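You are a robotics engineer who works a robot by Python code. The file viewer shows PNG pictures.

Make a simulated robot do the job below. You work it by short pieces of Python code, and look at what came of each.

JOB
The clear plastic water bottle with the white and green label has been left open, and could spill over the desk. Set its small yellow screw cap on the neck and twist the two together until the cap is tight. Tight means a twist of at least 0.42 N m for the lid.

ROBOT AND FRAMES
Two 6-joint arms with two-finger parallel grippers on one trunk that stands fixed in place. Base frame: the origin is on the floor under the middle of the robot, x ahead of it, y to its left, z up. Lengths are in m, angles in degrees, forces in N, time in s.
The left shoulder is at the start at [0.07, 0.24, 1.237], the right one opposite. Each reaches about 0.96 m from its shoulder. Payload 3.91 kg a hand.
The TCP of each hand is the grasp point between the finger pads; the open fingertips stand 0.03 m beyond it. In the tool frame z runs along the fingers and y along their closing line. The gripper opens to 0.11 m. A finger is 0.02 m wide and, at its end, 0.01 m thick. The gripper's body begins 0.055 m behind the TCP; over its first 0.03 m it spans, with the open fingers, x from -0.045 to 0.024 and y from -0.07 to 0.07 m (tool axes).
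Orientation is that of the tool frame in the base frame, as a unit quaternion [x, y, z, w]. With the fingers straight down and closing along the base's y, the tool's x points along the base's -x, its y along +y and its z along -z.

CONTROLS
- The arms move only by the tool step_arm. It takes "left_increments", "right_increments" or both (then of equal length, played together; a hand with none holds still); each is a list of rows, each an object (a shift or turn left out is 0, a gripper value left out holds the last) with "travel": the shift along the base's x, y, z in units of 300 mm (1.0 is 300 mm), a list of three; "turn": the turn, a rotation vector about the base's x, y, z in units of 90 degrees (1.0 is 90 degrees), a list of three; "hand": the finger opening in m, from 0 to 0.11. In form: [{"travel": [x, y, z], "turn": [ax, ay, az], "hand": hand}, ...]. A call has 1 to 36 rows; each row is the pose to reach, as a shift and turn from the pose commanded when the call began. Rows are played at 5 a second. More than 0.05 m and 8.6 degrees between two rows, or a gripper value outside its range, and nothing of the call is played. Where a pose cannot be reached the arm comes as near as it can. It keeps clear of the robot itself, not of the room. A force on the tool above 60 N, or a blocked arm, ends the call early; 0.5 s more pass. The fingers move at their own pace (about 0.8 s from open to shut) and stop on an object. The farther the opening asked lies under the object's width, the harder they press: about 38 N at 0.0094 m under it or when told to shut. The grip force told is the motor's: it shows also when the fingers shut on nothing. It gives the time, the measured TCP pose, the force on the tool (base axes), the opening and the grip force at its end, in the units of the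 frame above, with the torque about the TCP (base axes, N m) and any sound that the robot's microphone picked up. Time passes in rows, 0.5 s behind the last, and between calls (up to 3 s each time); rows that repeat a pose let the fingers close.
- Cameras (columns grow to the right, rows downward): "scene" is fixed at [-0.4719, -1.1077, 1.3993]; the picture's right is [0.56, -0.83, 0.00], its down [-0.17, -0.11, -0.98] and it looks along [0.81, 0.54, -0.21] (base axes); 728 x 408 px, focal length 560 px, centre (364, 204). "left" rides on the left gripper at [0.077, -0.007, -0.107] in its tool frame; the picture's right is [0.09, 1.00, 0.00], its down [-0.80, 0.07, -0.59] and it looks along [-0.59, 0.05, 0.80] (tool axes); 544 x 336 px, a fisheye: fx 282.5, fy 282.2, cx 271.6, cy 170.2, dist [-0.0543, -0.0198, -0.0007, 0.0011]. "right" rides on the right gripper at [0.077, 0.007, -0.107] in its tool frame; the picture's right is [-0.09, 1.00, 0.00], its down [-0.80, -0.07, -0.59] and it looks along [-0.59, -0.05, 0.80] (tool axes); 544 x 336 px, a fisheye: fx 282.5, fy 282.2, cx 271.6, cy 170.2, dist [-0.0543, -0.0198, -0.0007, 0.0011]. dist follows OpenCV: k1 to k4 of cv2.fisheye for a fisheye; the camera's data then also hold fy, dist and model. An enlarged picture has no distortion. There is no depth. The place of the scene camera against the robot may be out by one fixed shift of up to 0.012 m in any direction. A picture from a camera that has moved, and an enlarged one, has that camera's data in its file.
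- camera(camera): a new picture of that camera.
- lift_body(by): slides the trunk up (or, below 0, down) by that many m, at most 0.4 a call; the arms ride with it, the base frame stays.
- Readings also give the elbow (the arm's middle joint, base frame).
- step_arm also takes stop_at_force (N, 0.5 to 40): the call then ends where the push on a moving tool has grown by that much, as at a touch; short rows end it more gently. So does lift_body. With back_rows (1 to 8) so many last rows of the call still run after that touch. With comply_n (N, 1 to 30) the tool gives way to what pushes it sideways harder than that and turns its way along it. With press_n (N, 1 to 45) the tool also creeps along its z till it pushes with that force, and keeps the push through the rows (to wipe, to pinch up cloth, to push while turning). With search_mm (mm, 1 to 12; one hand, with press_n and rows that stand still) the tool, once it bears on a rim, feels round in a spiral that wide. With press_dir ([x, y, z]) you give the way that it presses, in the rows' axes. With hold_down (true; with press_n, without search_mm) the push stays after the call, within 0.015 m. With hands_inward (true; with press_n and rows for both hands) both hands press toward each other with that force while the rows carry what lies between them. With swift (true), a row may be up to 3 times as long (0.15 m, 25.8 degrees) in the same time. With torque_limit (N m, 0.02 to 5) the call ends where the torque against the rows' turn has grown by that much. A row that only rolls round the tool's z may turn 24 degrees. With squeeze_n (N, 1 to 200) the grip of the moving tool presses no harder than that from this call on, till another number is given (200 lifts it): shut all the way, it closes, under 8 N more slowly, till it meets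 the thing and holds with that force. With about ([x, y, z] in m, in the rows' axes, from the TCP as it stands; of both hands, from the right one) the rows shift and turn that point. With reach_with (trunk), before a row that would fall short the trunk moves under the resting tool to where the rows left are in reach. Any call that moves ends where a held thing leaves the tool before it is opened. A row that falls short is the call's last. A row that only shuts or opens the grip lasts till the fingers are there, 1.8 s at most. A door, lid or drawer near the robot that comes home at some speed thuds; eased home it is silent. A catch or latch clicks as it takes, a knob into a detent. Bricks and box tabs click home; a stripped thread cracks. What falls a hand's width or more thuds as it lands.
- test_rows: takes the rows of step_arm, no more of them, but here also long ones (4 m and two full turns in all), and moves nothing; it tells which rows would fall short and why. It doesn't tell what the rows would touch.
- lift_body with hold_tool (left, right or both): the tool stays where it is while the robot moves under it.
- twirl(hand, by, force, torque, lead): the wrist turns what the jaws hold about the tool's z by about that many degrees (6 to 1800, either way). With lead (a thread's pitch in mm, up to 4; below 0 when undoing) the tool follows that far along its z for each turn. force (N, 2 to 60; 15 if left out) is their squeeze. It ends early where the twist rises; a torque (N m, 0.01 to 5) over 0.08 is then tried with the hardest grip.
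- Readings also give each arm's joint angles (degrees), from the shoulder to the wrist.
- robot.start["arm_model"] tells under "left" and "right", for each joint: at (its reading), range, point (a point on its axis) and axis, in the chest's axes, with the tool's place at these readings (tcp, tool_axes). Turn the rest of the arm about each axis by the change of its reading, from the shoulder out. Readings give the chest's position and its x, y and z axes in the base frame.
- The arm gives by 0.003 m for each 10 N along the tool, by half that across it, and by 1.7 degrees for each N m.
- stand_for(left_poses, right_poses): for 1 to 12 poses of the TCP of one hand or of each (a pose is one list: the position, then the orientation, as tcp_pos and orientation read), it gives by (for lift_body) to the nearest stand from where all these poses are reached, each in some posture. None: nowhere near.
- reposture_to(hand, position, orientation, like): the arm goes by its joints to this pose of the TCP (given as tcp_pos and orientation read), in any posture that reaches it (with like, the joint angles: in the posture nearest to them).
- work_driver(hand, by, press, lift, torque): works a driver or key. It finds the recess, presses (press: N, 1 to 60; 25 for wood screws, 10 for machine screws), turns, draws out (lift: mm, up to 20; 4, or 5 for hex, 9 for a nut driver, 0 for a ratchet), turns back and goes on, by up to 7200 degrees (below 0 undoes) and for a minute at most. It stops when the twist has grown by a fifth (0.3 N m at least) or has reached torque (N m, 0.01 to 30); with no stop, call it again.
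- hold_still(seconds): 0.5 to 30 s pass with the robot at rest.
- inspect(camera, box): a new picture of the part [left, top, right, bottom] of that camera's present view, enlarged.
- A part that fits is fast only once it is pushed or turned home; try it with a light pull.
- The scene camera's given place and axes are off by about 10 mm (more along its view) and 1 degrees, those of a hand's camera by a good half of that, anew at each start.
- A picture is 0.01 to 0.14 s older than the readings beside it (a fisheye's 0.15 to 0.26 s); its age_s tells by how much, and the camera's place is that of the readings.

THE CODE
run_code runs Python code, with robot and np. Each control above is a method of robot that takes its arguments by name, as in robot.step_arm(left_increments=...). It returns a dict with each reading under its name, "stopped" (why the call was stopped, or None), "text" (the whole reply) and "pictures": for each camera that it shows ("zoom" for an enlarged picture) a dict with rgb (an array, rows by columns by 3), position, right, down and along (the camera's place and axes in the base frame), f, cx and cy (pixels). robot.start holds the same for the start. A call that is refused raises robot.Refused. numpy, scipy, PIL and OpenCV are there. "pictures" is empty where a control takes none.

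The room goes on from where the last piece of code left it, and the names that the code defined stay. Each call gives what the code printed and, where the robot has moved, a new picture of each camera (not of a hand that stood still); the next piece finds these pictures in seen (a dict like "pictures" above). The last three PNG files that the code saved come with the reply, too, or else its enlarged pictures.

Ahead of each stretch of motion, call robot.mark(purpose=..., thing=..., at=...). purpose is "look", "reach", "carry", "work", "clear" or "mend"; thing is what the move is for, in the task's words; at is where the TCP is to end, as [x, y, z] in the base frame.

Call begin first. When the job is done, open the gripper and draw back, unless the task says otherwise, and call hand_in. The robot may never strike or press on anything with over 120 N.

Request:
begin()

```text
The code runs in /workdir/runs/start0.
clock: 0.0
left_tcp_pos: [0.4493, 0.3792, 1.194]
left_orientation: [0.0, 1.0, -0.002, 0.0]
left_force: [-0.7, -0.3, -0.1]
left_ft_torque: [-0.01, -0.01, 0.0]
left_finger_gap: 0.11
left_finger_force: 0.1
left_joint angles: [-10.2, 146.6, 0.0, 118.7, 139.7, -56.5, 18.4]
left_elbow: [0.1515, 0.4645, 1.5694]
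right_tcp_pos: [0.3094, -0.393, 1.3257]
right_orientation: [0.0, 1.0, 0.0, 0.0]
right_force: [0.0, -0.8, -0.3]
right_ft_torque: [-0.01, -0.02, 0.0]
right_finger_gap: 0.11
right_finger_force: 0.1
right_joint angles: [23.2, 136.8, 0.0, 124.3, -39.1, 87.0, -157.2]
right_elbow: [-0.0292, -0.5224, 1.5184]
trunk travel left (down, up): [-0.732, 0.208]
chest position: [0.0017, 0.0002, 1.2359]
chest axes: [[1.0, -0.0002, -0.0015], [0.0002, 1.0, 0.0002], [0.0015, -0.0002, 1.0]]
at 0 s; pictures: scene, right, left
```

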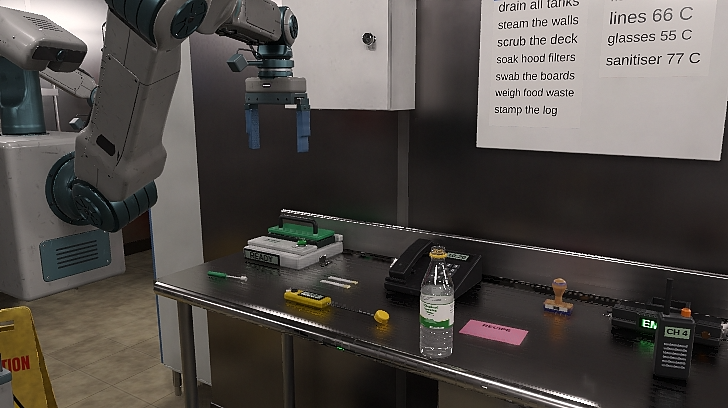

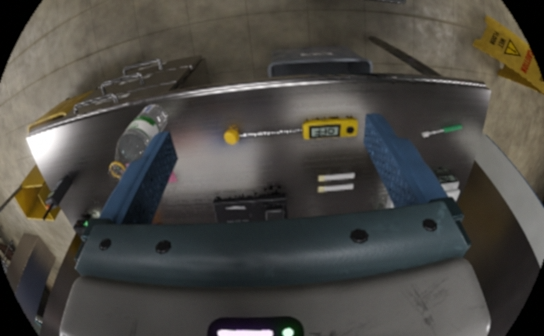

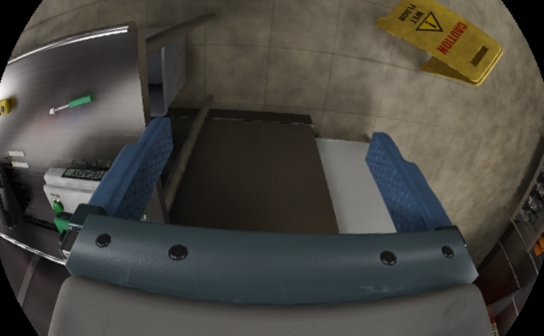

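```python
import numpy as np, json
from PIL import Image
s=robot.start
print(s.keys())
for k,v in s['pictures'].items():
    print(k,{a:(b if a!='rgb' else b.shape) for a,b in v.items()})
print(s['arm_model'])
def save(p,name,sc=1):
    im=Image.fromarray(np.asarray(p['rgb']).astype(np.uint8))
    if sc!=1: im=im.resize((int(im.width*sc),int(im.height*sc)),Image.LANCZOS)
    im.save(name)
r1=robot.inspect(camera='scene',box=[340,230,520,370]); z1=r1['pictures']['zoom']; save(z1,'z1.png')
print({a:(b if a!='rgb' else b.shape) for a,b in z1.items()})
r2=robot.inspect(camera='right',box=[80,80,260,200]); z2=r2['pictures']['zoom']; save(z2,'z2.png')
print({a:(b if a!='rgb' else b.shape) for a,b in z2.items()})
print(r2['text'])
```

```text
dict_keys(['stopped', 'text', 'clock', 'left_tcp_pos', 'left_orientation', 'left_force', 'left_ft_torque', 'left_finger_gap', 'left_finger_force', 'left_joint angles', 'left_elbow', 'right_tcp_pos', 'right_orientation', 'right_force', 'right_ft_torque', 'right_finger_gap', 'right_finger_force', 'right_joint angles', 'right_elbow', 'trunk travel left (down, up)', 'chest position', 'chest axes', 'pictures', 'arm_model'])
scene {'position': array([-0.4719, -1.1077,  1.3993]), 'right': array([ 0.5554, -0.8316,  0.    ]), 'down': array([-0.1707, -0.114 , -0.9787]), 'along': array([ 0.8139,  0.5436, -0.2053]), 'f': 560.5, 'cx': 364.0, 'cy': 204.0, 'age_s': 0.034, 'rgb': (408, 728, 3)}
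right {'position': array([ 0.2329, -0.3867,  1.4325]), 'right': array([8.91e-02, 9.96e-01, 4.00e-04]), 'down': array([ 0.8014, -0.072 ,  0.5938]), 'along': array([ 0.5915, -0.0526, -0.8046]), 'f': 282.5, 'cx': 271.6, 'cy': 170.2, 'fy': 282.2, 'dist': array([-0.0543, -0.0198, -0.0007,  0.0011]), 'model': 'fisheye', 'age_s': 0.217, 'rgb': (336, 544, 3)}
left {'position': array([0.3723, 0.3718, 1.3007]), 'right': array([-0.0892,  0.996 , -0.0017]), 'down': array([0.8009, 0.0729, 0.5943]), 'along': array([ 0.592 ,  0.0517, -0.8043]), 'f': 282.5, 'cx': 271.6, 'cy': 170.2, 'fy': 282.2, 'dist': array([-0.0543, -0.0198, -0.0007,  0.0011]), 'model': 'fisheye', 'age_s': 0.237, 'rgb': (336, 544, 3)}
{'left': {'at': [-10.19, 146.6, 0.0, 118.74, 139.74, -56.46, 18.36], 'range': [[-66.0, 170.0], [-23.0, 147.0], [0.0, 0.0], [2.0, 144.0], [-164.0, 164.0], [-115.0, 115.0], [-172.0, 172.0]], 'point': [[0.0681, 0.166, 0.0008], [0.0681, 0.2402, 0.0007], [0.0861, 0.3079, 0.1018], [0.1479, 0.466, 0.3342], [0.2512, 0.4451, 0.2837], [0.4453, 0.3803, 0.1493], [0.4455, 0.3801, 0.0943]], 'axis': [[0.0, -1.0, 0.0002], [0.9845, 0.0, -0.1755], [0.0, 0.0, 0.0], [-0.0966, 0.8348, -0.5421], [-0.7928, 0.2648, 0.549], [-0.3152, -0.949, 0.0025], [-0.0032, 0.0037, 1.0]], 'slides': [False, False, False, False, False, False, False], 'tcp': [0.4459, 0.3796, -0.0407], 'tool_axes': [[-1.0, 0.0002, -0.0032], [0.0002, 1.0, -0.0037], [0.0032, -0.0037, -1.0]]}, 'right': {'at': [23.22, 136.79, 0.0, 124.33, -39.07, 86.97, -157.25], 'range': [[-66.0, 170.0], [-23.0, 147.0], [0.0, 0.0], [2.0, 144.0], [-164.0, 164.0], [-115.0, 115.0], [-172.0, 172.0]], 'point': [[0.0681, -0.1656, 0.0008], [0.0681, -0.2398, 0.0008], [0.0327, -0.324, 0.0832], [-0.0317, -0.5204, 0.2833], [0.08, -0.4873, 0.2929], [0.3054, -0.3927, 0.2805], [0.3056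, -0.3928, 0.2255]], 'axis': [[0.0, -1.0, 0.0002], [-0.9184, -0.0001, -0.3956], [0.0, 0.0, 0.0], [-0.2709, 0.729, 0.6286], [0.9211, 0.3861, -0.0508], [-0.3866, 0.9222, -0.001], [0.0022, -0.0002, -1.0]], 'slides': [False, False, False, False, False, False, False], 'tcp': [0.3059, -0.3928, 0.0905], 'tool_axes': [[-1.0, 0.0002, -0.0022], [0.0002, 1.0, -0.0002], [0.0022, -0.0002, -1.0]]}}
{'position': array([-0.4719, -1.1077,  1.3993]), 'right': array([ 0.5554, -0.8316,  0.    ]), 'down': array([-0.1707, -0.114 , -0.9787]), 'along': array([ 0.8139,  0.5436, -0.2053]), 'f': 1633.4, 'cx': 171.7, 'cy': -75.8, 'age_s': 0.034, 'rgb': (408, 728, 3)}
{'position': array([ 0.2329, -0.3867,  1.4325]), 'right': array([8.91e-02, 9.96e-01, 4.00e-04]), 'down': array([ 0.8014, -0.072 ,  0.5938]), 'along': array([ 0.5915, -0.0526, -0.8046]), 'f': 635.3, 'cx': 569.9, 'cy': 364.2, 'age_s': 0.217, 'rgb': (544, 544, 3)}
2.25 times; it has an f, cx and cy of its own
at 0 s; pictures: z1.png, z2.png
```

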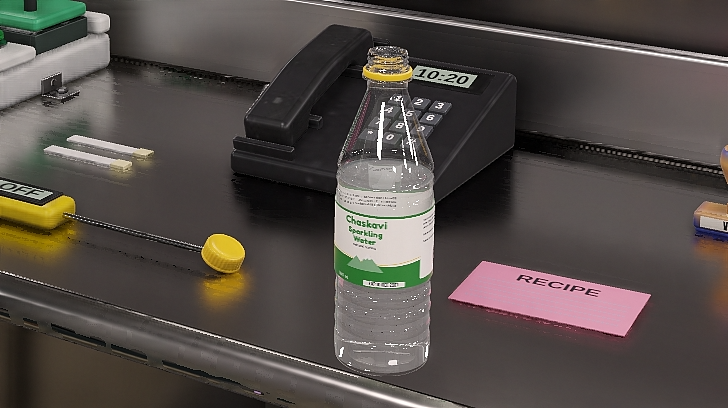

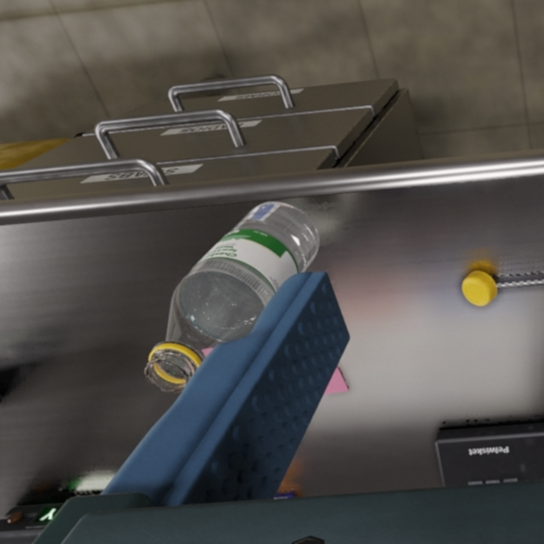

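```python
r=robot.inspect(camera='scene',box=[352,297,412,337]); zc=r['pictures']['zoom']; save(zc,'z1.png'); print(r['text'])
print({a:(b if a!='rgb' else b.shape) for a,b in zc.items()})
r=robot.inspect(camera='right',box=[205,108,265,162]); zr=r['pictures']['zoom']; save(zr,'z2.png'); print(r['text'])
print({a:(b if a!='rgb' else b.shape) for a,b in zr.items()})
r=robot.inspect(camera='scene',box=[408,236,468,276]); zn=r['pictures']['zoom']; save(zn,'z3.png'); print(r['text'])
print({a:(b if a!='rgb' else b.shape) for a,b in zn.items()})
```

```text
10.20 times; it has an f, cx and cy of its own
{'position': array([-0.4719, -1.1077,  1.3993]), 'right': array([ 0.5554, -0.8316,  0.    ]), 'down': array([-0.1707, -0.114 , -0.9787]), 'along': array([ 0.8139,  0.5436, -0.2053]), 'f': 5717.0, 'cx': 180.4, 'cy': -948.6, 'age_s': 0.034, 'rgb': (408, 728, 3)}
7.18 times; it has an f, cx and cy of its own
{'position': array([ 0.2329, -0.3867,  1.4325]), 'right': array([8.91e-02, 9.96e-01, 4.00e-04]), 'down': array([ 0.8014, -0.072 ,  0.5938]), 'along': array([ 0.5915, -0.0526, -0.8046]), 'f': 2029.4, 'cx': 545.3, 'cy': 534.7, 'age_s': 0.217, 'rgb': (544, 544, 3)}
10.20 times; it has an f, cx and cy of its own
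{'position': array([-0.4719, -1.1077,  1.3993]), 'right': array([ 0.5554, -0.8316,  0.    ]), 'down': array([-0.1707, -0.114 , -0.9787]), 'along': array([ 0.8139,  0.5436, -0.2053]), 'f': 5717.0, 'cx': -390.8, 'cy': -326.4, 'age_s': 0.034, 'rgb': (408, 728, 3)}
at 0 s; pictures: z1.png, z2.png, z3.png
```

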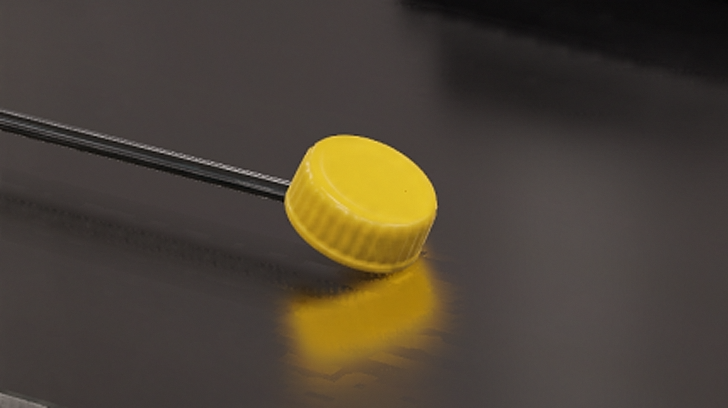

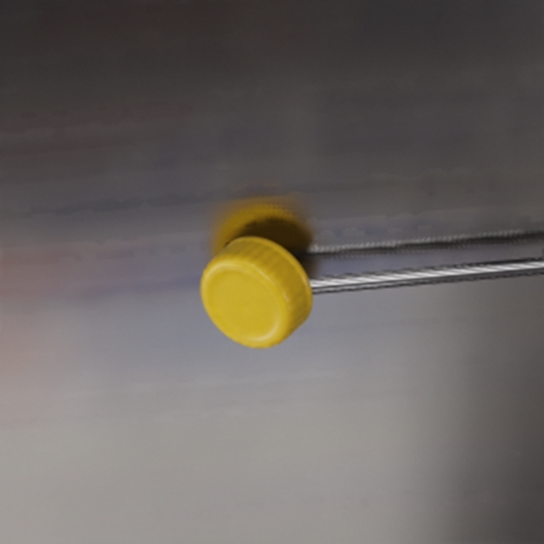

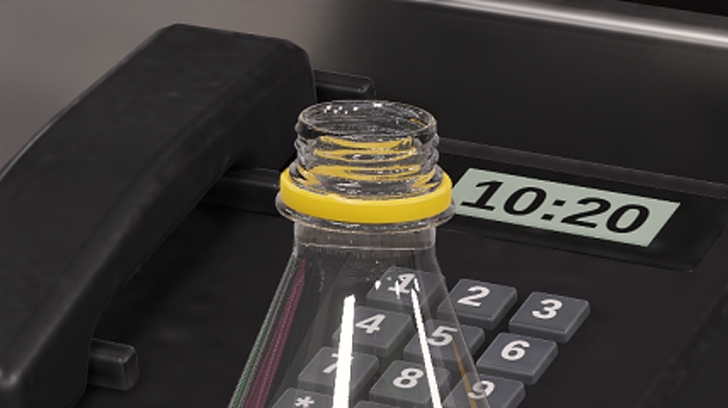

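```python
import cv2
from scipy.spatial.transform import Rotation as Rot
from scipy.optimize import least_squares
def ray(p,u,v):
    if p.get('model')=='fisheye':
        K=np.array([[p['f'],0,p['cx']],[0,p['fy'],p['cy']],[0,0,1]])
        x,y=cv2.fisheye.undistortPoints(np.array([[[u,v]]],float),K,np.array(p['dist'],float))[0,0]
    else:
        x=(u-p['cx'])/p['f']; y=(v-p['cy'])/p.get('fy',p['f'])
    d=x*np.array(p['right'])+y*np.array(p['down'])+np.array(p['along'])
    return np.array(p['position'],float),d/np.linalg.norm(d)
def proj(p,P):
    P=np.atleast_2d(P)-np.array(p['position'])
    c=np.stack([P@np.array(p['right']),P@np.array(p['down']),P@np.array(p['along'])],1)
    if p.get('model')=='fisheye':
        r=np.hypot(c[:,0],c[:,1]); th=np.arctan2(r,c[:,2]); k=p['dist']
        td=th*(1+k[0]*th**2+k[1]*th**4+k[2]*th**6+k[3]*th**8)
        return np.stack([p['cx']+p['f']*td*c[:,0]/r,p['cy']+p['fy']*td*c[:,1]/r],1)
    return np.stack([p['cx']+p['f']*c[:,0]/c[:,2],p['cy']+p.get('fy',p['f'])*c[:,1]/c[:,2]],1)
def tri(rays):
    A=np.zeros((3,3));b=np.zeros(3)
    for o,d in rays:
        M=np.eye(3)-np.outer(d,d);A+=M;b+=M@o
    P=np.linalg.solve(A,b)
    return P,[np.linalg.norm(np.cross(P-o,d)) for o,d in rays]
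def onz(r,z):
    o,d=r; return o+d*(z-o[2])/d[2]
print('cap top',tri([ray(zc,372,179),ray(zr,241,304)]))
print('neck top',tri([ray(zn,367,120),ray(z2,167,372)]))
print('ring',tri([ray(zn,366,190),ray(z2,175,363)]))
print('base',tri([ray(z1,382,355),ray(z2,282,237)]))
r=robot.inspect(camera='right',box=[95,145,145,190]); zrn=r['pictures']['zoom']; save(zrn,'z1.png'); print(r['text'])
r=robot.inspect(camera='scene',box=[400,240,480,365]); zb=r['pictures']['zoom']; save(zb,'z2.png',1.5); print(r['text'])
r=robot.inspect(camera='scene',box=[140,200,440,400]); zz=r['pictures']['zoom']; save(zz,'z3.png',1.5); print(r['text'])
```

```text
cap top (array([ 0.5212319 , -0.49954599,  0.90809833]), [np.float64(0.005053604318240797), np.float64(0.005053604318240711)])
neck top (array([ 0.45176535, -0.66242694,  1.10565564]), [np.float64(0.004518113593989739), np.float64(0.004518113593989557)])
ring (array([ 0.45248696, -0.66322082,  1.09307578]), [np.float64(0.005759018808627526), np.float64(0.005759018808627855)])
base (array([ 0.45463485, -0.66565054,  0.89455813]), [np.float64(0.007003925286646844), np.float64(0.007003925286646927)])
7.18 times; it has an f, cx and cy of its own
3.26 times; it has an f, cx and cy of its own
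2.04 times; it has an f, cx and cy of its own
at 0 s; pictures: z1.png, z2.png, z3.png
```

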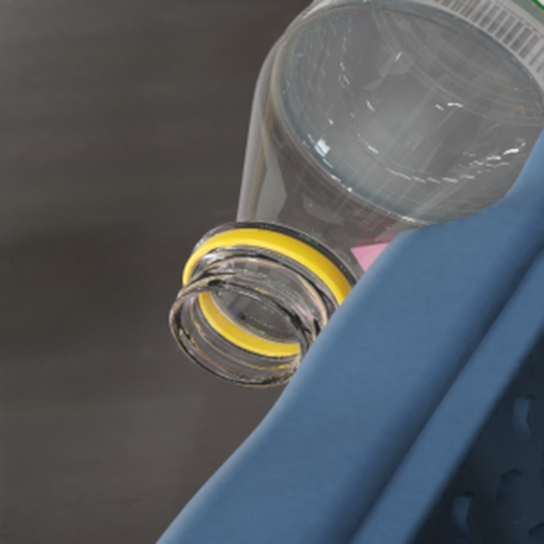

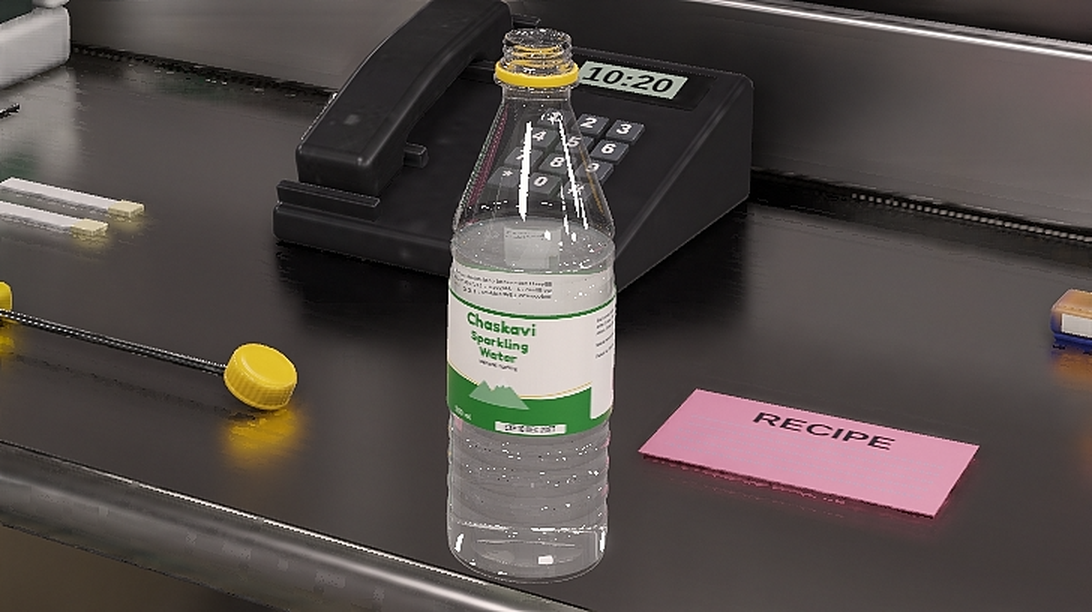

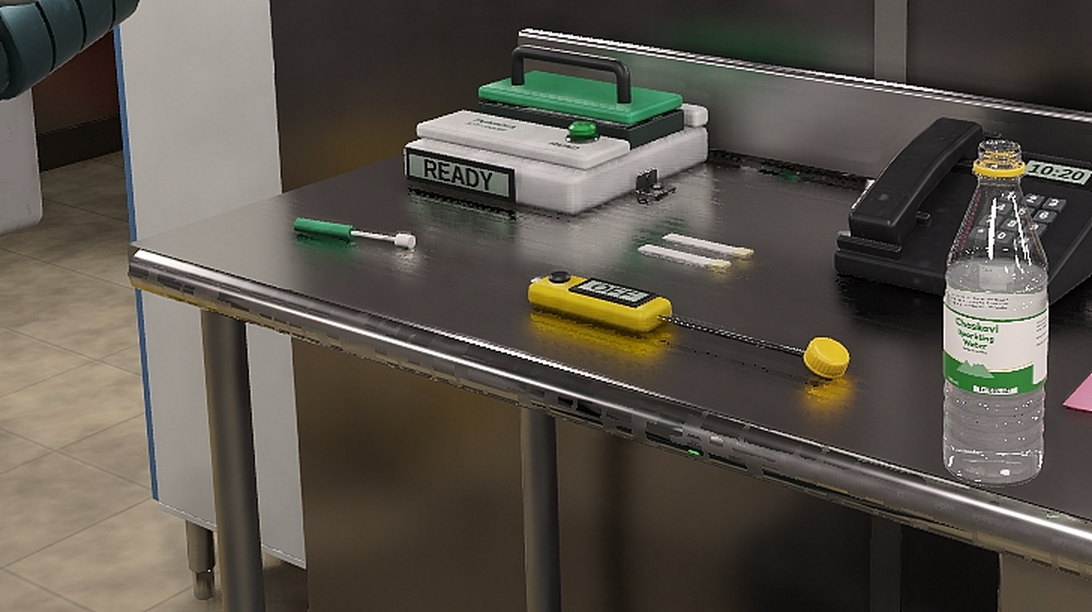

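```python
from scipy.spatial import ConvexHull
from PIL import ImageDraw
def crop(p,box,sc,name,pts=None,grid=20):
    im=Image.fromarray(np.asarray(p['rgb']).astype(np.uint8)).crop(box)
    im=im.resize((int(im.width*sc),int(im.height*sc)),Image.BICUBIC)
    d=ImageDraw.Draw(im)
    if grid:
        for x in range((box[0]//grid+1)*grid,box[2],grid):
            d.line([((x-box[0])*sc,0),((x-box[0])*sc,8)],fill=(0,255,255)); d.text(((x-box[0])*sc+2,8),str(x),fill=(0,255,255))
        for y in range((box[1]//grid+1)*grid,box[3],grid):
            d.line([(0,(y-box[1])*sc),(8,(y-box[1])*sc)],fill=(0,255,255)); d.text((10,(y-box[1])*sc-4),str(y),fill=(0,255,255))
    if pts is not None:
        cols=[(255,0,0),(0,255,0),(0,128,255),(255,0,255),(255,255,255),(0,255,255)]
        for i,ps in enumerate(pts):
            for u,v in ps:
                x=(u-box[0])*sc;y=(v-box[1])*sc
                d.ellipse([x-1,y-1,x+1,y+1],fill=cols[i%6])
    im.save(name)
crop(zc,(260,110,470,390),3.5,'z1.png')
crop(zr,(180,180,340,360),5,'z2.png')
r=robot.inspect(camera='scene',box=[190,0,350,160]); zg=r['pictures']['zoom']; save(zg,'z3.png',1.8); print(r['text'])
print(proj(s['pictures']['scene'],[[0.3094,-0.393+0.06,1.2957],[0.3094,-0.393-0.06,1.2957]]))
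print(proj(zg,[[0.3094,-0.393+0.06,1.2957],[0.3094,-0.393-0.06,1.2957]])*1.8)
```

```text
2.55 times; it has an f, cx and cy of its own
[[254.68234919 141.47286532]
 [302.85541983 145.01545463]]
[[584.91831264 649.37551187]
 [806.02110406 665.63514358]]
at 0 s; pictures: z1.png, z2.png, z3.png
```

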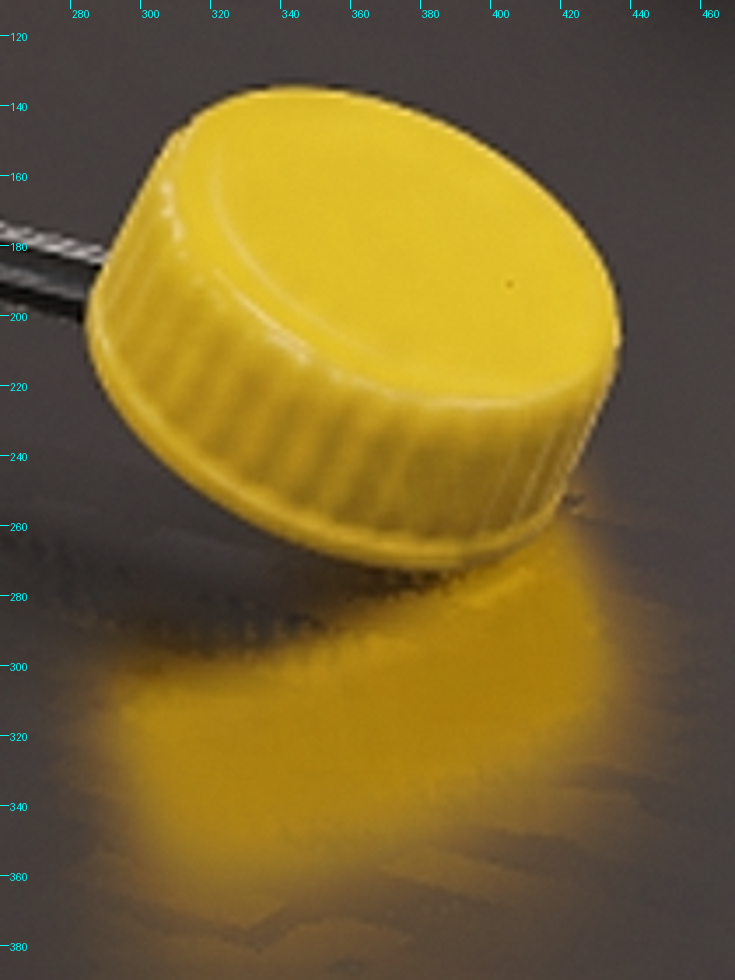

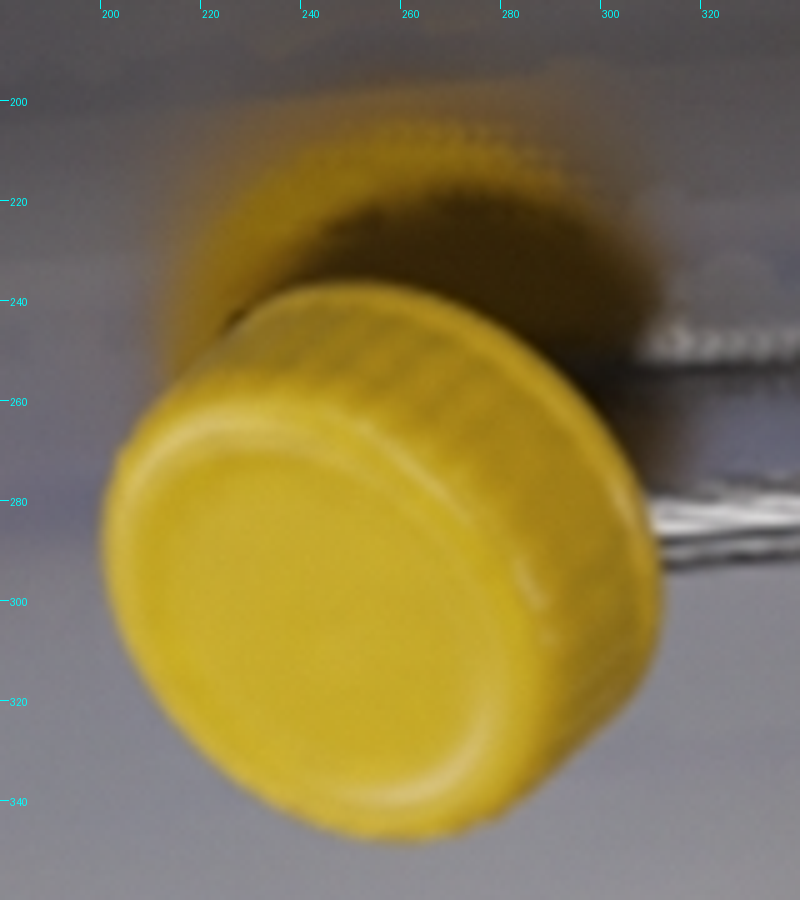

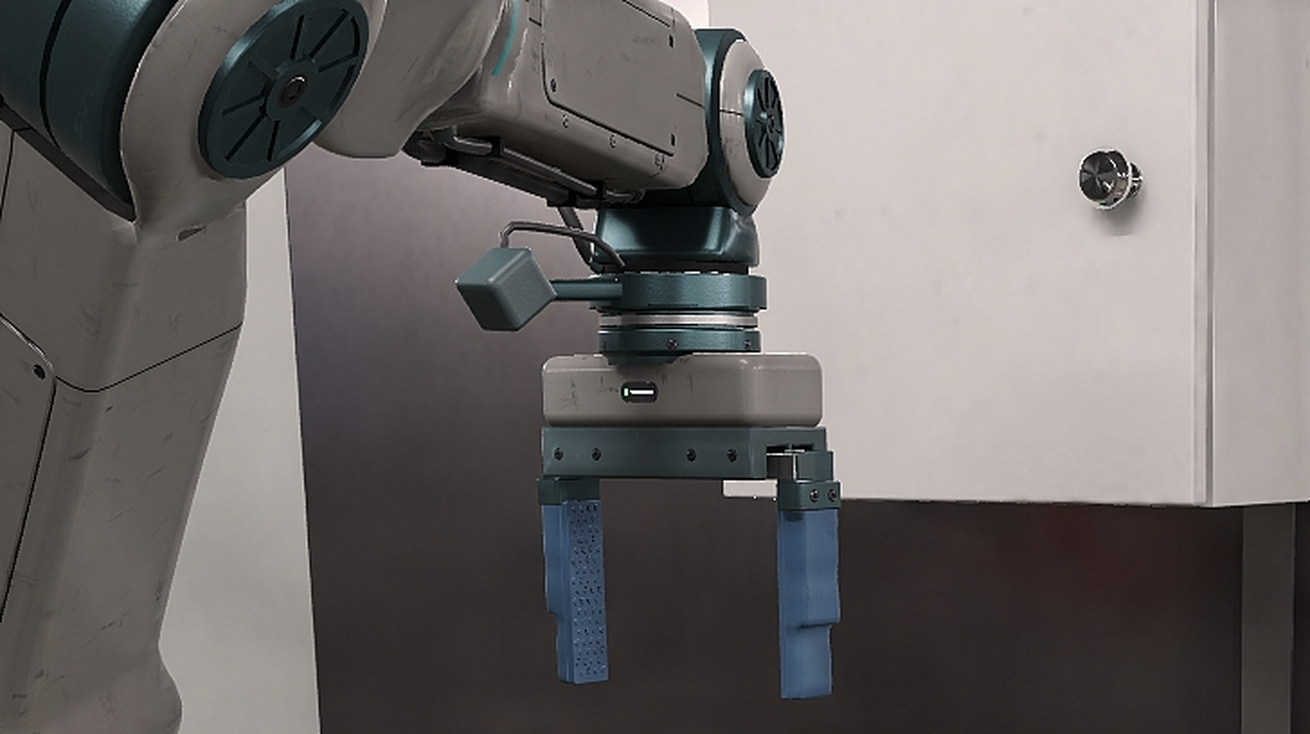

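```python
def corr(p,rv=(0,0,0),t=(0,0,0)):
    q=dict(p); R=Rot.from_rotvec(rv)
    for k in('right','down','along'): q[k]=R.apply(np.array(p[k],float))
    q['position']=np.array(p['position'],float)+np.array(t); return q
sc0=s['pictures']['scene']
rvS=np.array(sc0['right'])*np.radians(0.52); tS=np.array([0,0,0.0035])
S=lambda p:corr(p,rvS,tS)
print(proj(S(zg),[[0.3094,-0.393+0.06,1.2957],[0.3094,-0.393-0.06,1.2957]])*1.8)
print('cap top',tri([ray(S(zc),372,179),ray(zr,241,304)]))
print('neck top',tri([ray(S(zn),367,120),ray(zrn,240,332)]))
print('base',tri([ray(S(z1),382,355),ray(z2,282,237)]))
def outline(p,c,rmin,rmax,angs):
    img=np.asarray(p['rgb']).astype(np.float32)
    y=(img[...,0]+img[...,1])/2-img[...,2]
    y=cv2.GaussianBlur(y,(0,0),0.8)
    from scipy.ndimage import map_coordinates
    out=[]
    for a in angs:
        rs=np.arange(rmin,rmax,0.25); d=np.array([np.cos(np.radians(a)),np.sin(np.radians(a))])
        v=map_coordinates(y,[c[1]+rs*d[1],c[0]+rs*d[0]],order=1)
        g=np.convolve(np.gradient(v),np.ones(5)/5,'same'); i=np.argmin(g)
        out.append(np.array(c)+rs[i]*d+0.5)
    return np.array(out)
oc=outline(zc,(361,203),50,95,[a for a in range(0,360,6) if not 25<a<75])
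orr=outline(zr,(256,292),40,70,[a for a in range(0,360,6) if not 212<a<250])
def frame(n):
    n=n/np.linalg.norm(n); a=np.cross([0,1,0],n); a/=np.linalg.norm(a); return a,np.cross(n,a),n
def cappts(top,n,R,H,b=0.0015):
    a,bb,n=frame(n); t=np.linspace(0,2*np.pi,120,endpoint=False)
    ring=np.outer(np.cos(t),a)+np.outer(np.sin(t),bb)
    prof=[(R-b+b*np.sin(u),-b+b*np.cos(u)) for u in np.radians([0,22,45,68,90])]+[(R,-H+0.0005),(R-0.0005,-H)]
    return np.concatenate([top+ring*r+n*h for r,h in prof])
def silres(p,pts3,obs,off=(0,0)):
    uv=proj(p,pts3)+np.array(off); eq=ConvexHull(uv).equations
    return (obs@eq[:,:2].T+eq[:,2]).max(1)
def hullpts(p,pts3,off=(0,0)):
    uv=proj(p,pts3)+np.array(off); return uv[ConvexHull(uv).vertices]
def f(x):
    P=cappts(x[:3],np.array([x[3],x[4],1]),x[5],x[6],x[7])
    return np.r_[silres(S(zc),P,oc,x[8:10]),silres(zr,P,orr),x[8:10]/40]
sol=least_squares(f,[0.52,-0.5,0.92,0,-0.5,0.0155,0.013,0.0015,0,0],x_scale=[.001]*3+[.01]*2+[.001]*3+[1,1],loss='soft_l1')
x=sol.x; n=np.array([x[3],x[4],1]); n/=np.linalg.norm(n)
print(x.round(4),n,np.degrees(np.arccos(n[2])),np.degrees(np.arctan2(n[1],n[0])),np.std(sol.fun))
P=cappts(x[:3],n,*x[5:8]); print('lowest',P[:,2].min())
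crop(zc,(260,110,470,300),3.5,'z1.png',[oc,hullpts(S(zc),P,x[8:10])])
crop(zr,(180,200,340,360),5,'z2.png',[orr,hullpts(zr,P)])
```

```text
[[585.72434513 681.33192086]
 [806.46737686 698.08726826]]
cap top (array([ 0.51597472, -0.49883783,  0.92354901]), [np.float64(0.0012801998322533425), np.float64(0.0012801998322534236)])
neck top (array([ 0.45133857, -0.6595141 ,  1.11582563]), [np.float64(0.0007036507004451856), np.float64(0.0007036507004448512)])
base (array([ 0.45264321, -0.66251237,  0.90696668]), [np.float64(0.0030779665554627684), np.float64(0.003077966555462711)])
[ 5.20300e-01 -5.00600e-01  9.19900e-01  9.00000e-03 -4.34800e-01
  1.56000e-02  1.45000e-02  4.40000e-03 -1.88919e+01 -1.33454e+01] [ 0.00829205 -0.39868789  0.91704918] 23.501564750043606 -88.8085138820765 0.30317691861572177
lowest 0.9006506818092911
at 0 s; pictures: z1.png, z2.png
```

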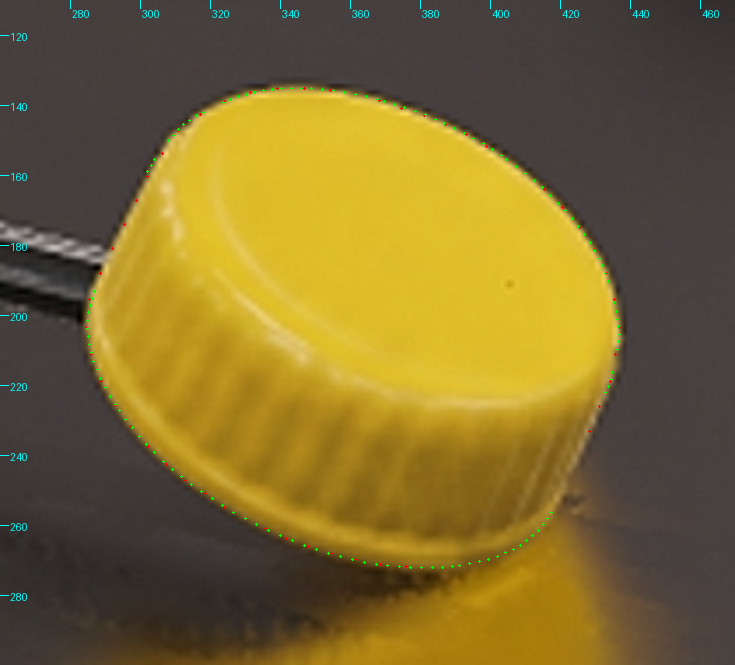

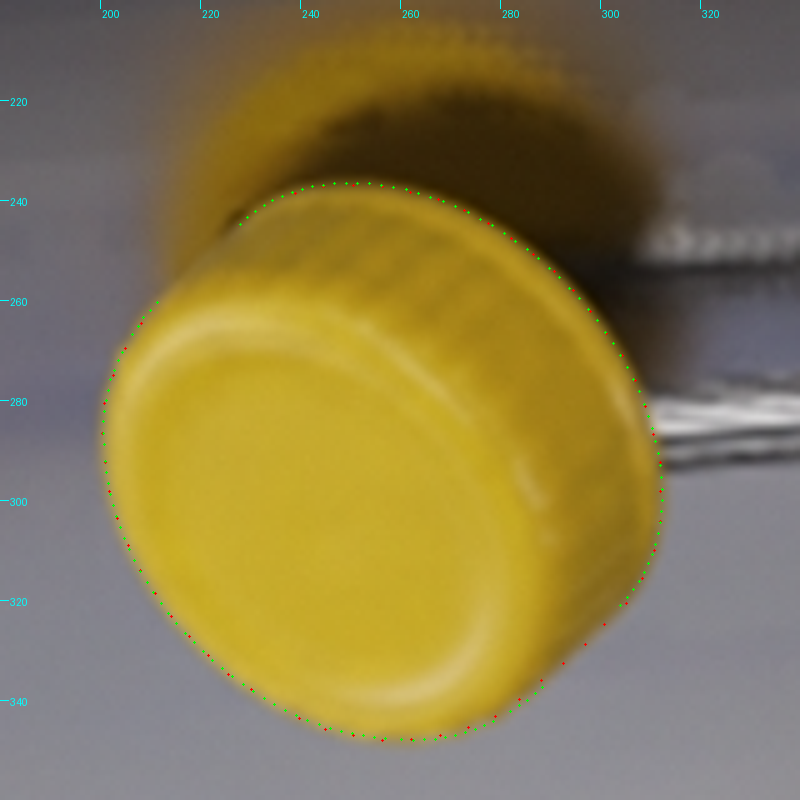

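```python
AM=s['arm_model']
def fk(side,q,chest=np.array([0.0017,0.0002,1.2359])):
    m=AM[side]; R=np.eye(3); t=np.zeros(3); pts=[];axs=[]
    for i in range(7):
        p=np.array(m['point'][i]); a=np.array(m['axis'][i])
        pts.append(R@p+t+chest); axs.append(R@a)
        if np.linalg.norm(a)<1e-6: continue
        Ri=Rot.from_rotvec(a/np.linalg.norm(a)*np.radians(q[i]-m['at'][i])).as_matrix()
        t=t+R@(p-Ri@p); R=R@Ri
    return R@np.array(m['tcp'])+t+chest, R@np.array(m['tool_axes']).T, np.array(pts), np.array(axs)
def ik(side,P,Rm,q0,chest=np.array([0.0017,0.0002,1.2359])):
    idx=[0,1,3,4,5,6]
    def f(x):
        q=np.zeros(7);q[idx]=x; p,R,_,_=fk(side,q,chest)
        return np.r_[(p-P)*1000,np.degrees(Rot.from_matrix(R@Rm.T).as_rotvec())*3]
    so=least_squares(f,np.array(q0,float)[idx]); q=np.zeros(7); q[idx]=so.x
    return q,np.linalg.norm(so.fun)
Rdown=Rot.from_quat([0,1,0,0])
def Rtool(yaw,nn=(0,0,1)):
    nn=np.array(nn,float); nn/=np.linalg.norm(nn); ax=np.cross([0,0,1],nn); an=np.arcsin(np.linalg.norm(ax))
    T=Rot.from_rotvec(ax/np.linalg.norm(ax)*an) if an>1e-9 else Rot.identity()
    return T*Rot.from_euler('z',yaw,degrees=True)*Rdown
ncap=n.copy(); captop=np.array([0.518,-0.4997,0.922]); neck=np.array([0.4515,-0.660,1.1155])
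Rg=Rtool(-89,ncap); Pg=captop+ncap*0.0175
prof=[(0.903,0.031),(1.04,0.032),(1.05,0.030),(1.09,0.015),(1.098,0.017),(1.103,0.016),(1.116,0.014)]
zs=np.arange(0.903,1.1165,0.003); rs=np.interp(zs,*zip(*prof)); tt=np.linspace(0,2*np.pi,36,endpoint=False)
BP=np.array([[neck[0]+r*np.cos(a),neck[1]+r*np.sin(a),z] for z,r in zip(zs,rs) for a in tt])
def clear(q,chest=np.array([0.0017,0.0002,1.2359])):
    p,R,pts,axs=fk('right',q,chest); L=(BP-p)@R
    def box(lo,hi): return np.linalg.norm(np.maximum(np.maximum(np.array(lo)-L,L-np.array(hi)),0),axis=1).min()
    def seg(a,b,r):
        d=b-a; u=np.clip((BP-a)@d/(d@d),0,1); return np.linalg.norm(BP-a-u[:,None]*d,axis=1).min()-r
    return dict(body=box([-.045,-.07,-.11],[.03,.07,-.055]),cam=box([.05,-.02,-.145],[.11,.03,-.095]),wrist=seg(p-R[:,2]*0.1,pts[5],0.05),fore=seg(pts[5],pts[3],0.055))
q0=s['right_joint angles']
for dz in(0,0.1,0.2):
    ch=np.array([0.0017,0.0002,1.2359+dz])
    for nm,P,Rr in(('pre',Pg+[0,0.01,0.05],Rg),('grasp',Pg,Rg),('neck',neck+[0,0,0.03],Rtool(-30))):
        q,e=ik('right',P,Rr.as_matrix(),q0,ch); print(dz,nm,q.round(0),round(e,2),fk('right',q,ch)[2][3].round(3),{k:round(v,3) for k,v in clear(q,ch).items()})
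print(robot.stand_for(left_poses=[[0.452,-0.66,0.99]+list((Rot.from_euler('x',-90,degrees=True)*Rtool(90)).as_quat())])['text'])
for nm,uv in dict(edge1=(156,281),edge2=(598,404),wallfoot=(345,247),wallfoot2=(700,310),phone=(386,290),phone2=(455,303),therm1=(286,300),therm2=(325,309),card=(459,333),mach=(300,270)).items():
    print(nm,onz(ray(S(sc0),*uv),0.903).round(3))
```

```text
0 pre [  24.   53.    0.   92. -101.  113.  -79.] 0.0 [ 0.189 -0.567  1.019] {'body': np.float64(0.051), 'cam': np.float64(0.146), 'wrist': np.float64(0.057), 'fore': np.float64(0.021)}
0 grasp [  20.   52.    0.   89. -104.  109.  -84.] 0.0 [ 0.176 -0.561  1.005] {'body': np.float64(0.035), 'cam': np.float64(0.126), 'wrist': np.float64(0.038), 'fore': np.float64(0.008)}
0 neck [  -1.  104.    0.   89.  -76.   89. -151.] 0.0 [ 0.092 -0.637  1.336] {'body': np.float64(0.085), 'cam': np.float64(0.13), 'wrist': np.float64(0.08), 'fore': np.float64(0.165)}
0.1 pre [ -60.  132.    0.   87.   -7.   41. -125.] 0.0 [ 0.316 -0.544  1.459] {'body': np.float64(0.051), 'cam': np.float64(0.146), 'wrist': np.float64(0.057), 'fore': np.float64(0.053)}
0.1 grasp [  15.   46.    0.   82. -112.  102.  -92.] 0.0 [ 0.166 -0.532  1.065] {'body': np.float64(0.035), 'cam': np.float64(0.126), 'wrist': np.float64(0.038), 'fore': np.float64(0.015)}
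0.1 neck [   4.   86.    0.   91.  -94.   95. -149.] 0.0 [ 0.092 -0.648  1.308] {'body': np.float64(0.085), 'cam': np.float64(0.13), 'wrist': np.float64(0.08), 'fore': np.float64(0.163)}
0.2 pre [  14.   41.    0.   78. -116.   98.  -96.] 0.0 [ 0.165 -0.511  1.144] {'body': np.float64(0.051), 'cam': np.float64(0.146), 'wrist': np.float64(0.057), 'fore': np.float64(0.04)}
0.2 grasp [  15.   39.    0.   71. -120.   95. -102.] 0.0 [ 0.17  -0.496  1.132] {'body': np.float64(0.035), 'cam': np.float64(0.126), 'wrist': np.float64(0.038), 'fore': np.float64(0.022)}
0.2 neck [   1.   76.    0.   89. -104.   91. -151.] 0.0 [ 0.092 -0.637  1.335] {'body': np.float64(0.085), 'cam': np.float64(0.13), 'wrist': np.float64(0.08), 'fore': np.float64(0.164)}
by: None
edge1 [0.414 0.158 0.903]
edge2 [ 0.433 -0.963  0.903]
wallfoot [ 0.971 -0.069  0.903]
wallfoot2 [ 0.991 -1.074  0.903]
phone [ 0.698 -0.394  0.903]
phone2 [ 0.714 -0.58   0.903]
therm1 [ 0.502 -0.227  0.903]
therm2 [ 0.509 -0.342  0.903]
card [ 0.561 -0.659  0.903]
mach [ 0.702 -0.103  0.903]
at 0 s; pictures: scene
```

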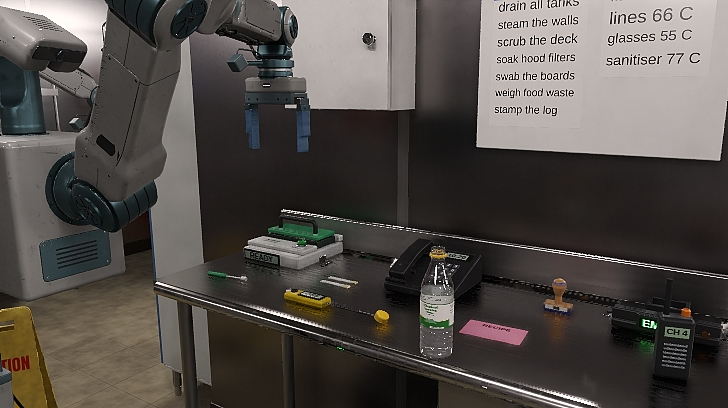

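```python
last=dict(s)
def cur(side='right'):
    return np.array(last[side+'_tcp_pos'],float),Rot.from_quat(last[side+'_orientation'])
cmd={'right':cur('right'),'left':cur('left')}
def ease(u): return u*u*(3-2*u)
def mkrows(poses,side='right',hands=None):
    P0,R0=cmd[side]; rows=[]
    for i,(P,R) in enumerate(poses):
        r={'travel':[float(v) for v in (P-P0)/0.3],'turn':[float(v) for v in np.degrees((R*R0.inv()).as_rotvec())/90]}
        if hands is not None: r['hand']=float(hands[i] if np.ndim(hands) else hands)
        rows.append(r)
    return rows
def bez(ctrl,u):
    c=[np.array(a,float) for a in ctrl]
    while len(c)>1: c=[(1-u)*a+u*b for a,b in zip(c[:-1],c[1:])]
    return c[0]
def slerp(R0,R1,u): return Rot.from_rotvec((R1*R0.inv()).as_rotvec()*u)*R0
def sim(poses,dz=0,every=2,q=None):
    ch=np.array(last['chest position'])+[0,0,dz]; q=last['right_joint angles'] if q is None else q
    for i,(P,R) in enumerate(poses):
        q,e=ik('right',P,R.as_matrix(),q,ch)
        if i%every==0 or i==len(poses)-1: print(i,P.round(3),q.round(0),round(e,1),{k:float(round(v,3)) for k,v in clear(q,ch).items()})
    return q
P0,R0=cmd['right']; Ppre=Pg+[0,0.0,0.045]
N=18
poses=[(bez([P0,[0.47,-0.43,1.22],Ppre+[0,0.015,0.10],Ppre],ease((i+1)/N)),slerp(R0,Rg,ease((i+1)/N))) for i in range(N)]
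q=sim(poses+[(Pg,Rg)])
rows=mkrows(poses,hands=np.linspace(0.11,0.056,N))
print(robot.test_rows(right_increments=rows)['text'])
pp=[(P0,R0)]+poses
print(max(np.linalg.norm(a[0]-b[0]) for a,b in zip(pp[:-1],pp[1:])),max(np.degrees((a[1]*b[1].inv()).magnitude()) for a,b in zip(pp[:-1],pp[1:])))
```

```text
0 [ 0.314 -0.394  1.323] [  22.  137.    0.  124.  -39.   86. -157.] 0.0 {'body': 0.331, 'cam': 0.423, 'wrist': 0.369, 'fore': 0.434}
2 [ 0.343 -0.402  1.302] [  16.  135.    0.  122.  -41.   83. -152.] 0.0 {'body': 0.299, 'cam': 0.393, 'wrist': 0.338, 'fore': 0.402}
4 [ 0.389 -0.416  1.263] [   6.  134.    0.  117.  -43.   78. -145.] 0.0 {'body': 0.247, 'cam': 0.345, 'wrist': 0.287, 'fore': 0.349}
6 [ 0.436 -0.436  1.211] [  -6.  132.    0.  111.  -43.   73. -137.] 0.0 {'body': 0.184, 'cam': 0.288, 'wrist': 0.227, 'fore': 0.283}
8 [ 0.474 -0.458  1.152] [ -17.  130.    0.  105.  -41.   67. -129.] 0.0 {'body': 0.123, 'cam': 0.234, 'wrist': 0.167, 'fore': 0.215}
10 [ 0.499 -0.478  1.094] [ -27.  129.    0.   99.  -36.   62. -123.] 0.0 {'body': 0.082, 'cam': 0.191, 'wrist': 0.117, 'fore': 0.151}
12 [ 0.513 -0.494  1.043] [ -35.  128.    0.   94.  -31.   57. -118.] 0.0 {'body': 0.057, 'cam': 0.164, 'wrist': 0.085, 'fore': 0.099}
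14 [ 0.517 -0.503  1.006] [ -41.  127.    0.   92.  -26.   53. -114.] 0.0 {'body': 0.048, 'cam': 0.145, 'wrist': 0.063, 'fore': 0.063}
16 [ 0.518 -0.506  0.986] [ -43.  127.    0.   91.  -23.   51. -112.] 0.0 {'body': 0.041, 'cam': 0.137, 'wrist': 0.05, 'fore': 0.045}
18 [ 0.518 -0.507  0.938] [ -51.  128.    0.   89.  -17.   46. -117.] 0.0 {'body': 0.035, 'cam': 0.126, 'wrist': 0.038, 'fore': 0.026}
every row is in reach
0.03728884110728892 7.586819062863032
at 0 s; pictures: scene
```

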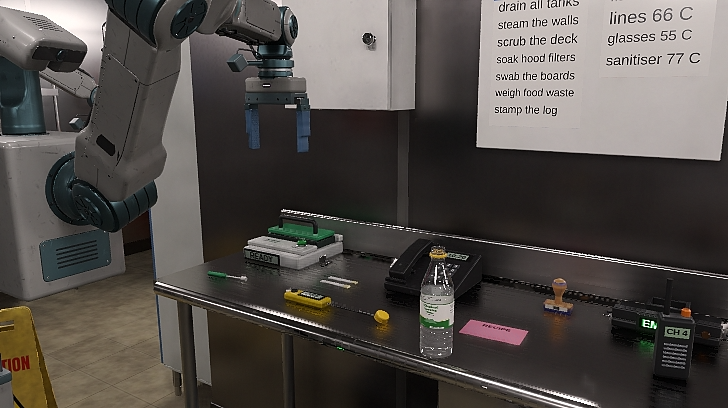

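```python
p,R,pts,axs=fk('right',q0); off=np.array(s['right_tcp_pos'])-p
d=pts[3]-pts[5]; d/=np.linalg.norm(d); a,b,_=frame(d); t=np.linspace(0,2*np.pi,120)
circ=[proj(S(zg),pts[5]+off+d*k+0.055*(np.outer(np.cos(t),a)+np.outer(np.sin(t),b))) for k in(0,0.05,0.1,0.15)]
crop(zg,(100,0,520,300),3,'z1.png',circ)
```

```text
at 0 s; pictures: z1.png
```

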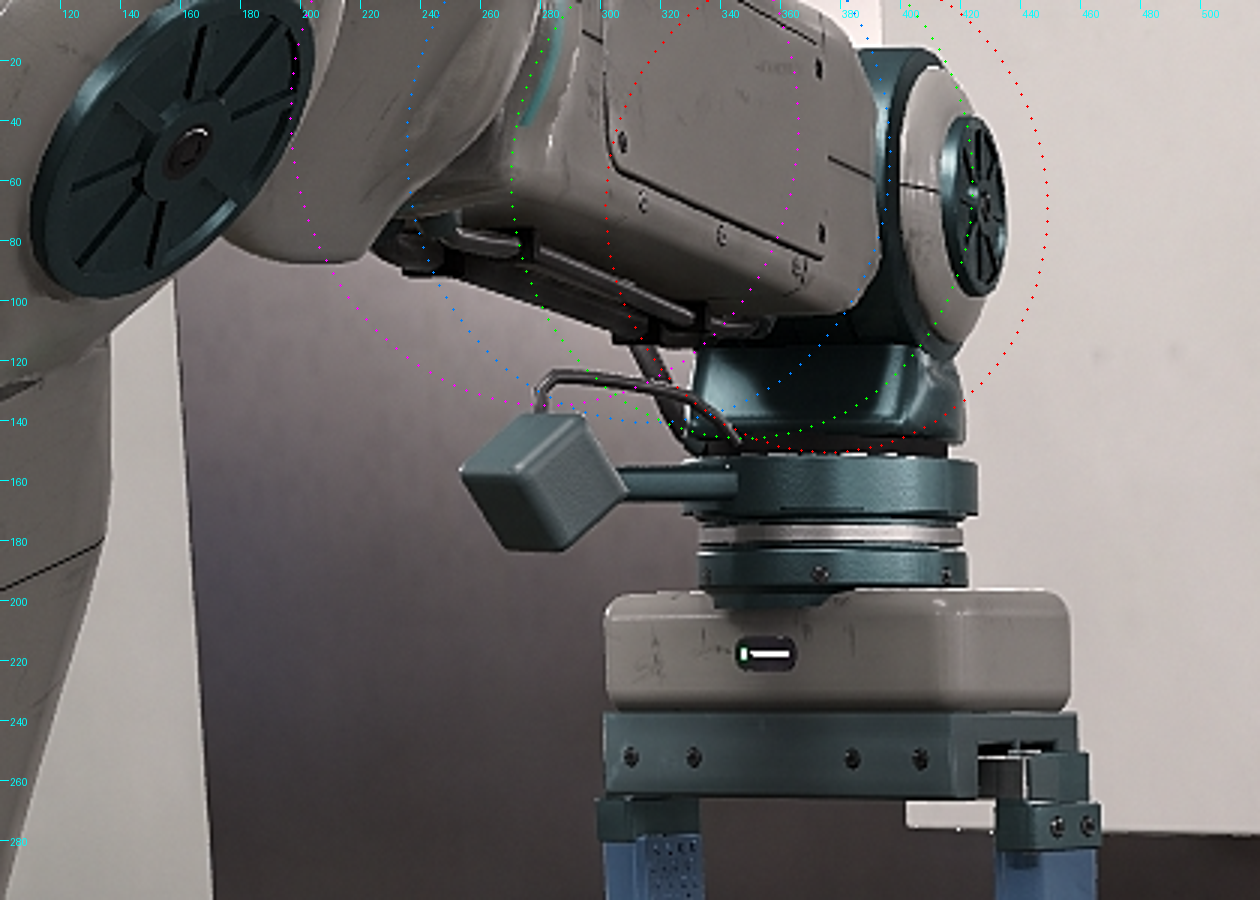

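```python
hist=[]
def go(poses,hands=None,side='right',**kw):
    global last
    r=robot.step_arm(**{side+'_increments':mkrows(poses,side,hands)},**kw)
    last=r; cmd[side]=poses[-1] if not r['stopped'] and 'press_n' not in kw and 'comply_n' not in kw else cur(side)
    hist.append(r); print(r['text']); return r
robot.mark(purpose='reach',thing='small yellow screw cap',at=[float(v) for v in Pg])
r=go(poses,hands=np.linspace(0.11,0.056,N))
print(r['pictures'].keys(), Ppre, Rg.as_quat())
```

```text
clock: 5.0
left_tcp_pos: [0.4492, 0.3787, 1.1941]
left_orientation: [0.0, 1.0, -0.002, 0.0]
left_force: [-0.1, 0.2, -0.7]
left_ft_torque: [0.01, 0.0, -0.05]
left_finger_gap: 0.11
left_finger_force: 0.1
left_joint angles: [-10.0, 146.5, 0.0, 118.9, 139.6, -56.6, 18.5]
left_elbow: [0.1511, 0.4645, 1.5672]
right_tcp_pos: [0.5169, -0.5077, 0.9833]
right_orientation: [0.685, 0.7, 0.14, -0.147]
right_force: [0.0, -0.5, 0.0]
right_ft_torque: [0.0, -0.03, 0.02]
right_finger_gap: 0.0558
right_finger_force: 0.1
right_joint angles: [-42.8, 125.9, 0.0, 91.2, -24.1, 50.9, -110.5]
right_elbow: [0.2468, -0.5723, 1.3996]
right joints allow a turn about the tool's z of: [280.0, -60.0]
trunk travel left (down, up): [-0.732, 0.208]
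chest position: [0.0019, 0.0002, 1.2347]
chest axes: [[1.0, 0.0, -0.0024], [0.0, 1.0, 0.0006], [0.0024, -0.0006, 1.0]]
dict_keys([]) [ 0.51814511 -0.50667704  0.98304836] [ 0.68622009  0.69830264  0.14225751 -0.14573335]
at 5 s; pictures: scene, right
```

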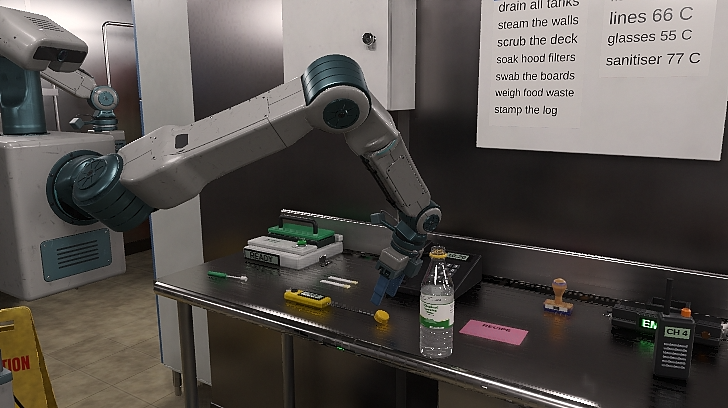

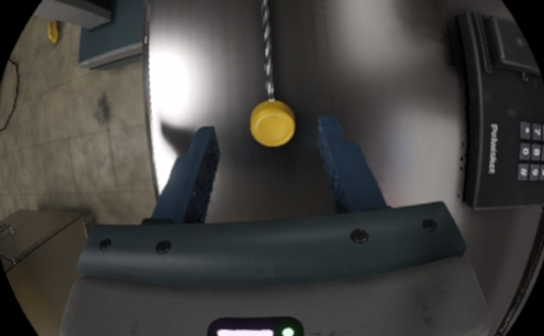

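```python
def zoom(cam,box):
    return robot.inspect(camera=cam,box=box)['pictures']['zoom']
def tips(gap,P=None,R=None,z=0.03):
    if P is None: P,R=cur()
    return np.array([P+R.apply([x,sg*(gap/2+t),z]) for sg in(-1,1) for x in(-.01,.01) for t in(0,.01)])
A_h=zoom('right',[180,40,360,220]); A_hc=zoom('right',[236,88,308,160]); A_s=zoom('scene',[340,270,440,330]); A_pose=cur()
crop(A_h,(0,120,544,420),2.4,'z1.png',[proj(A_h,tips(0.0558)),hullpts(A_h,cappts(captop,ncap,.0156,.0145,.0044))])
crop(A_s,(150,0,550,408),2.4,'z2.png',[proj(S(A_s),tips(0.0558)),hullpts(S(A_s),cappts(captop,ncap,.0156,.0145,.0044))])
crop(A_hc,(0,0,544,544),1.5,'z3.png',grid=50)
```

```text
at 5 s; pictures: z1.png, z2.png, z3.png
```

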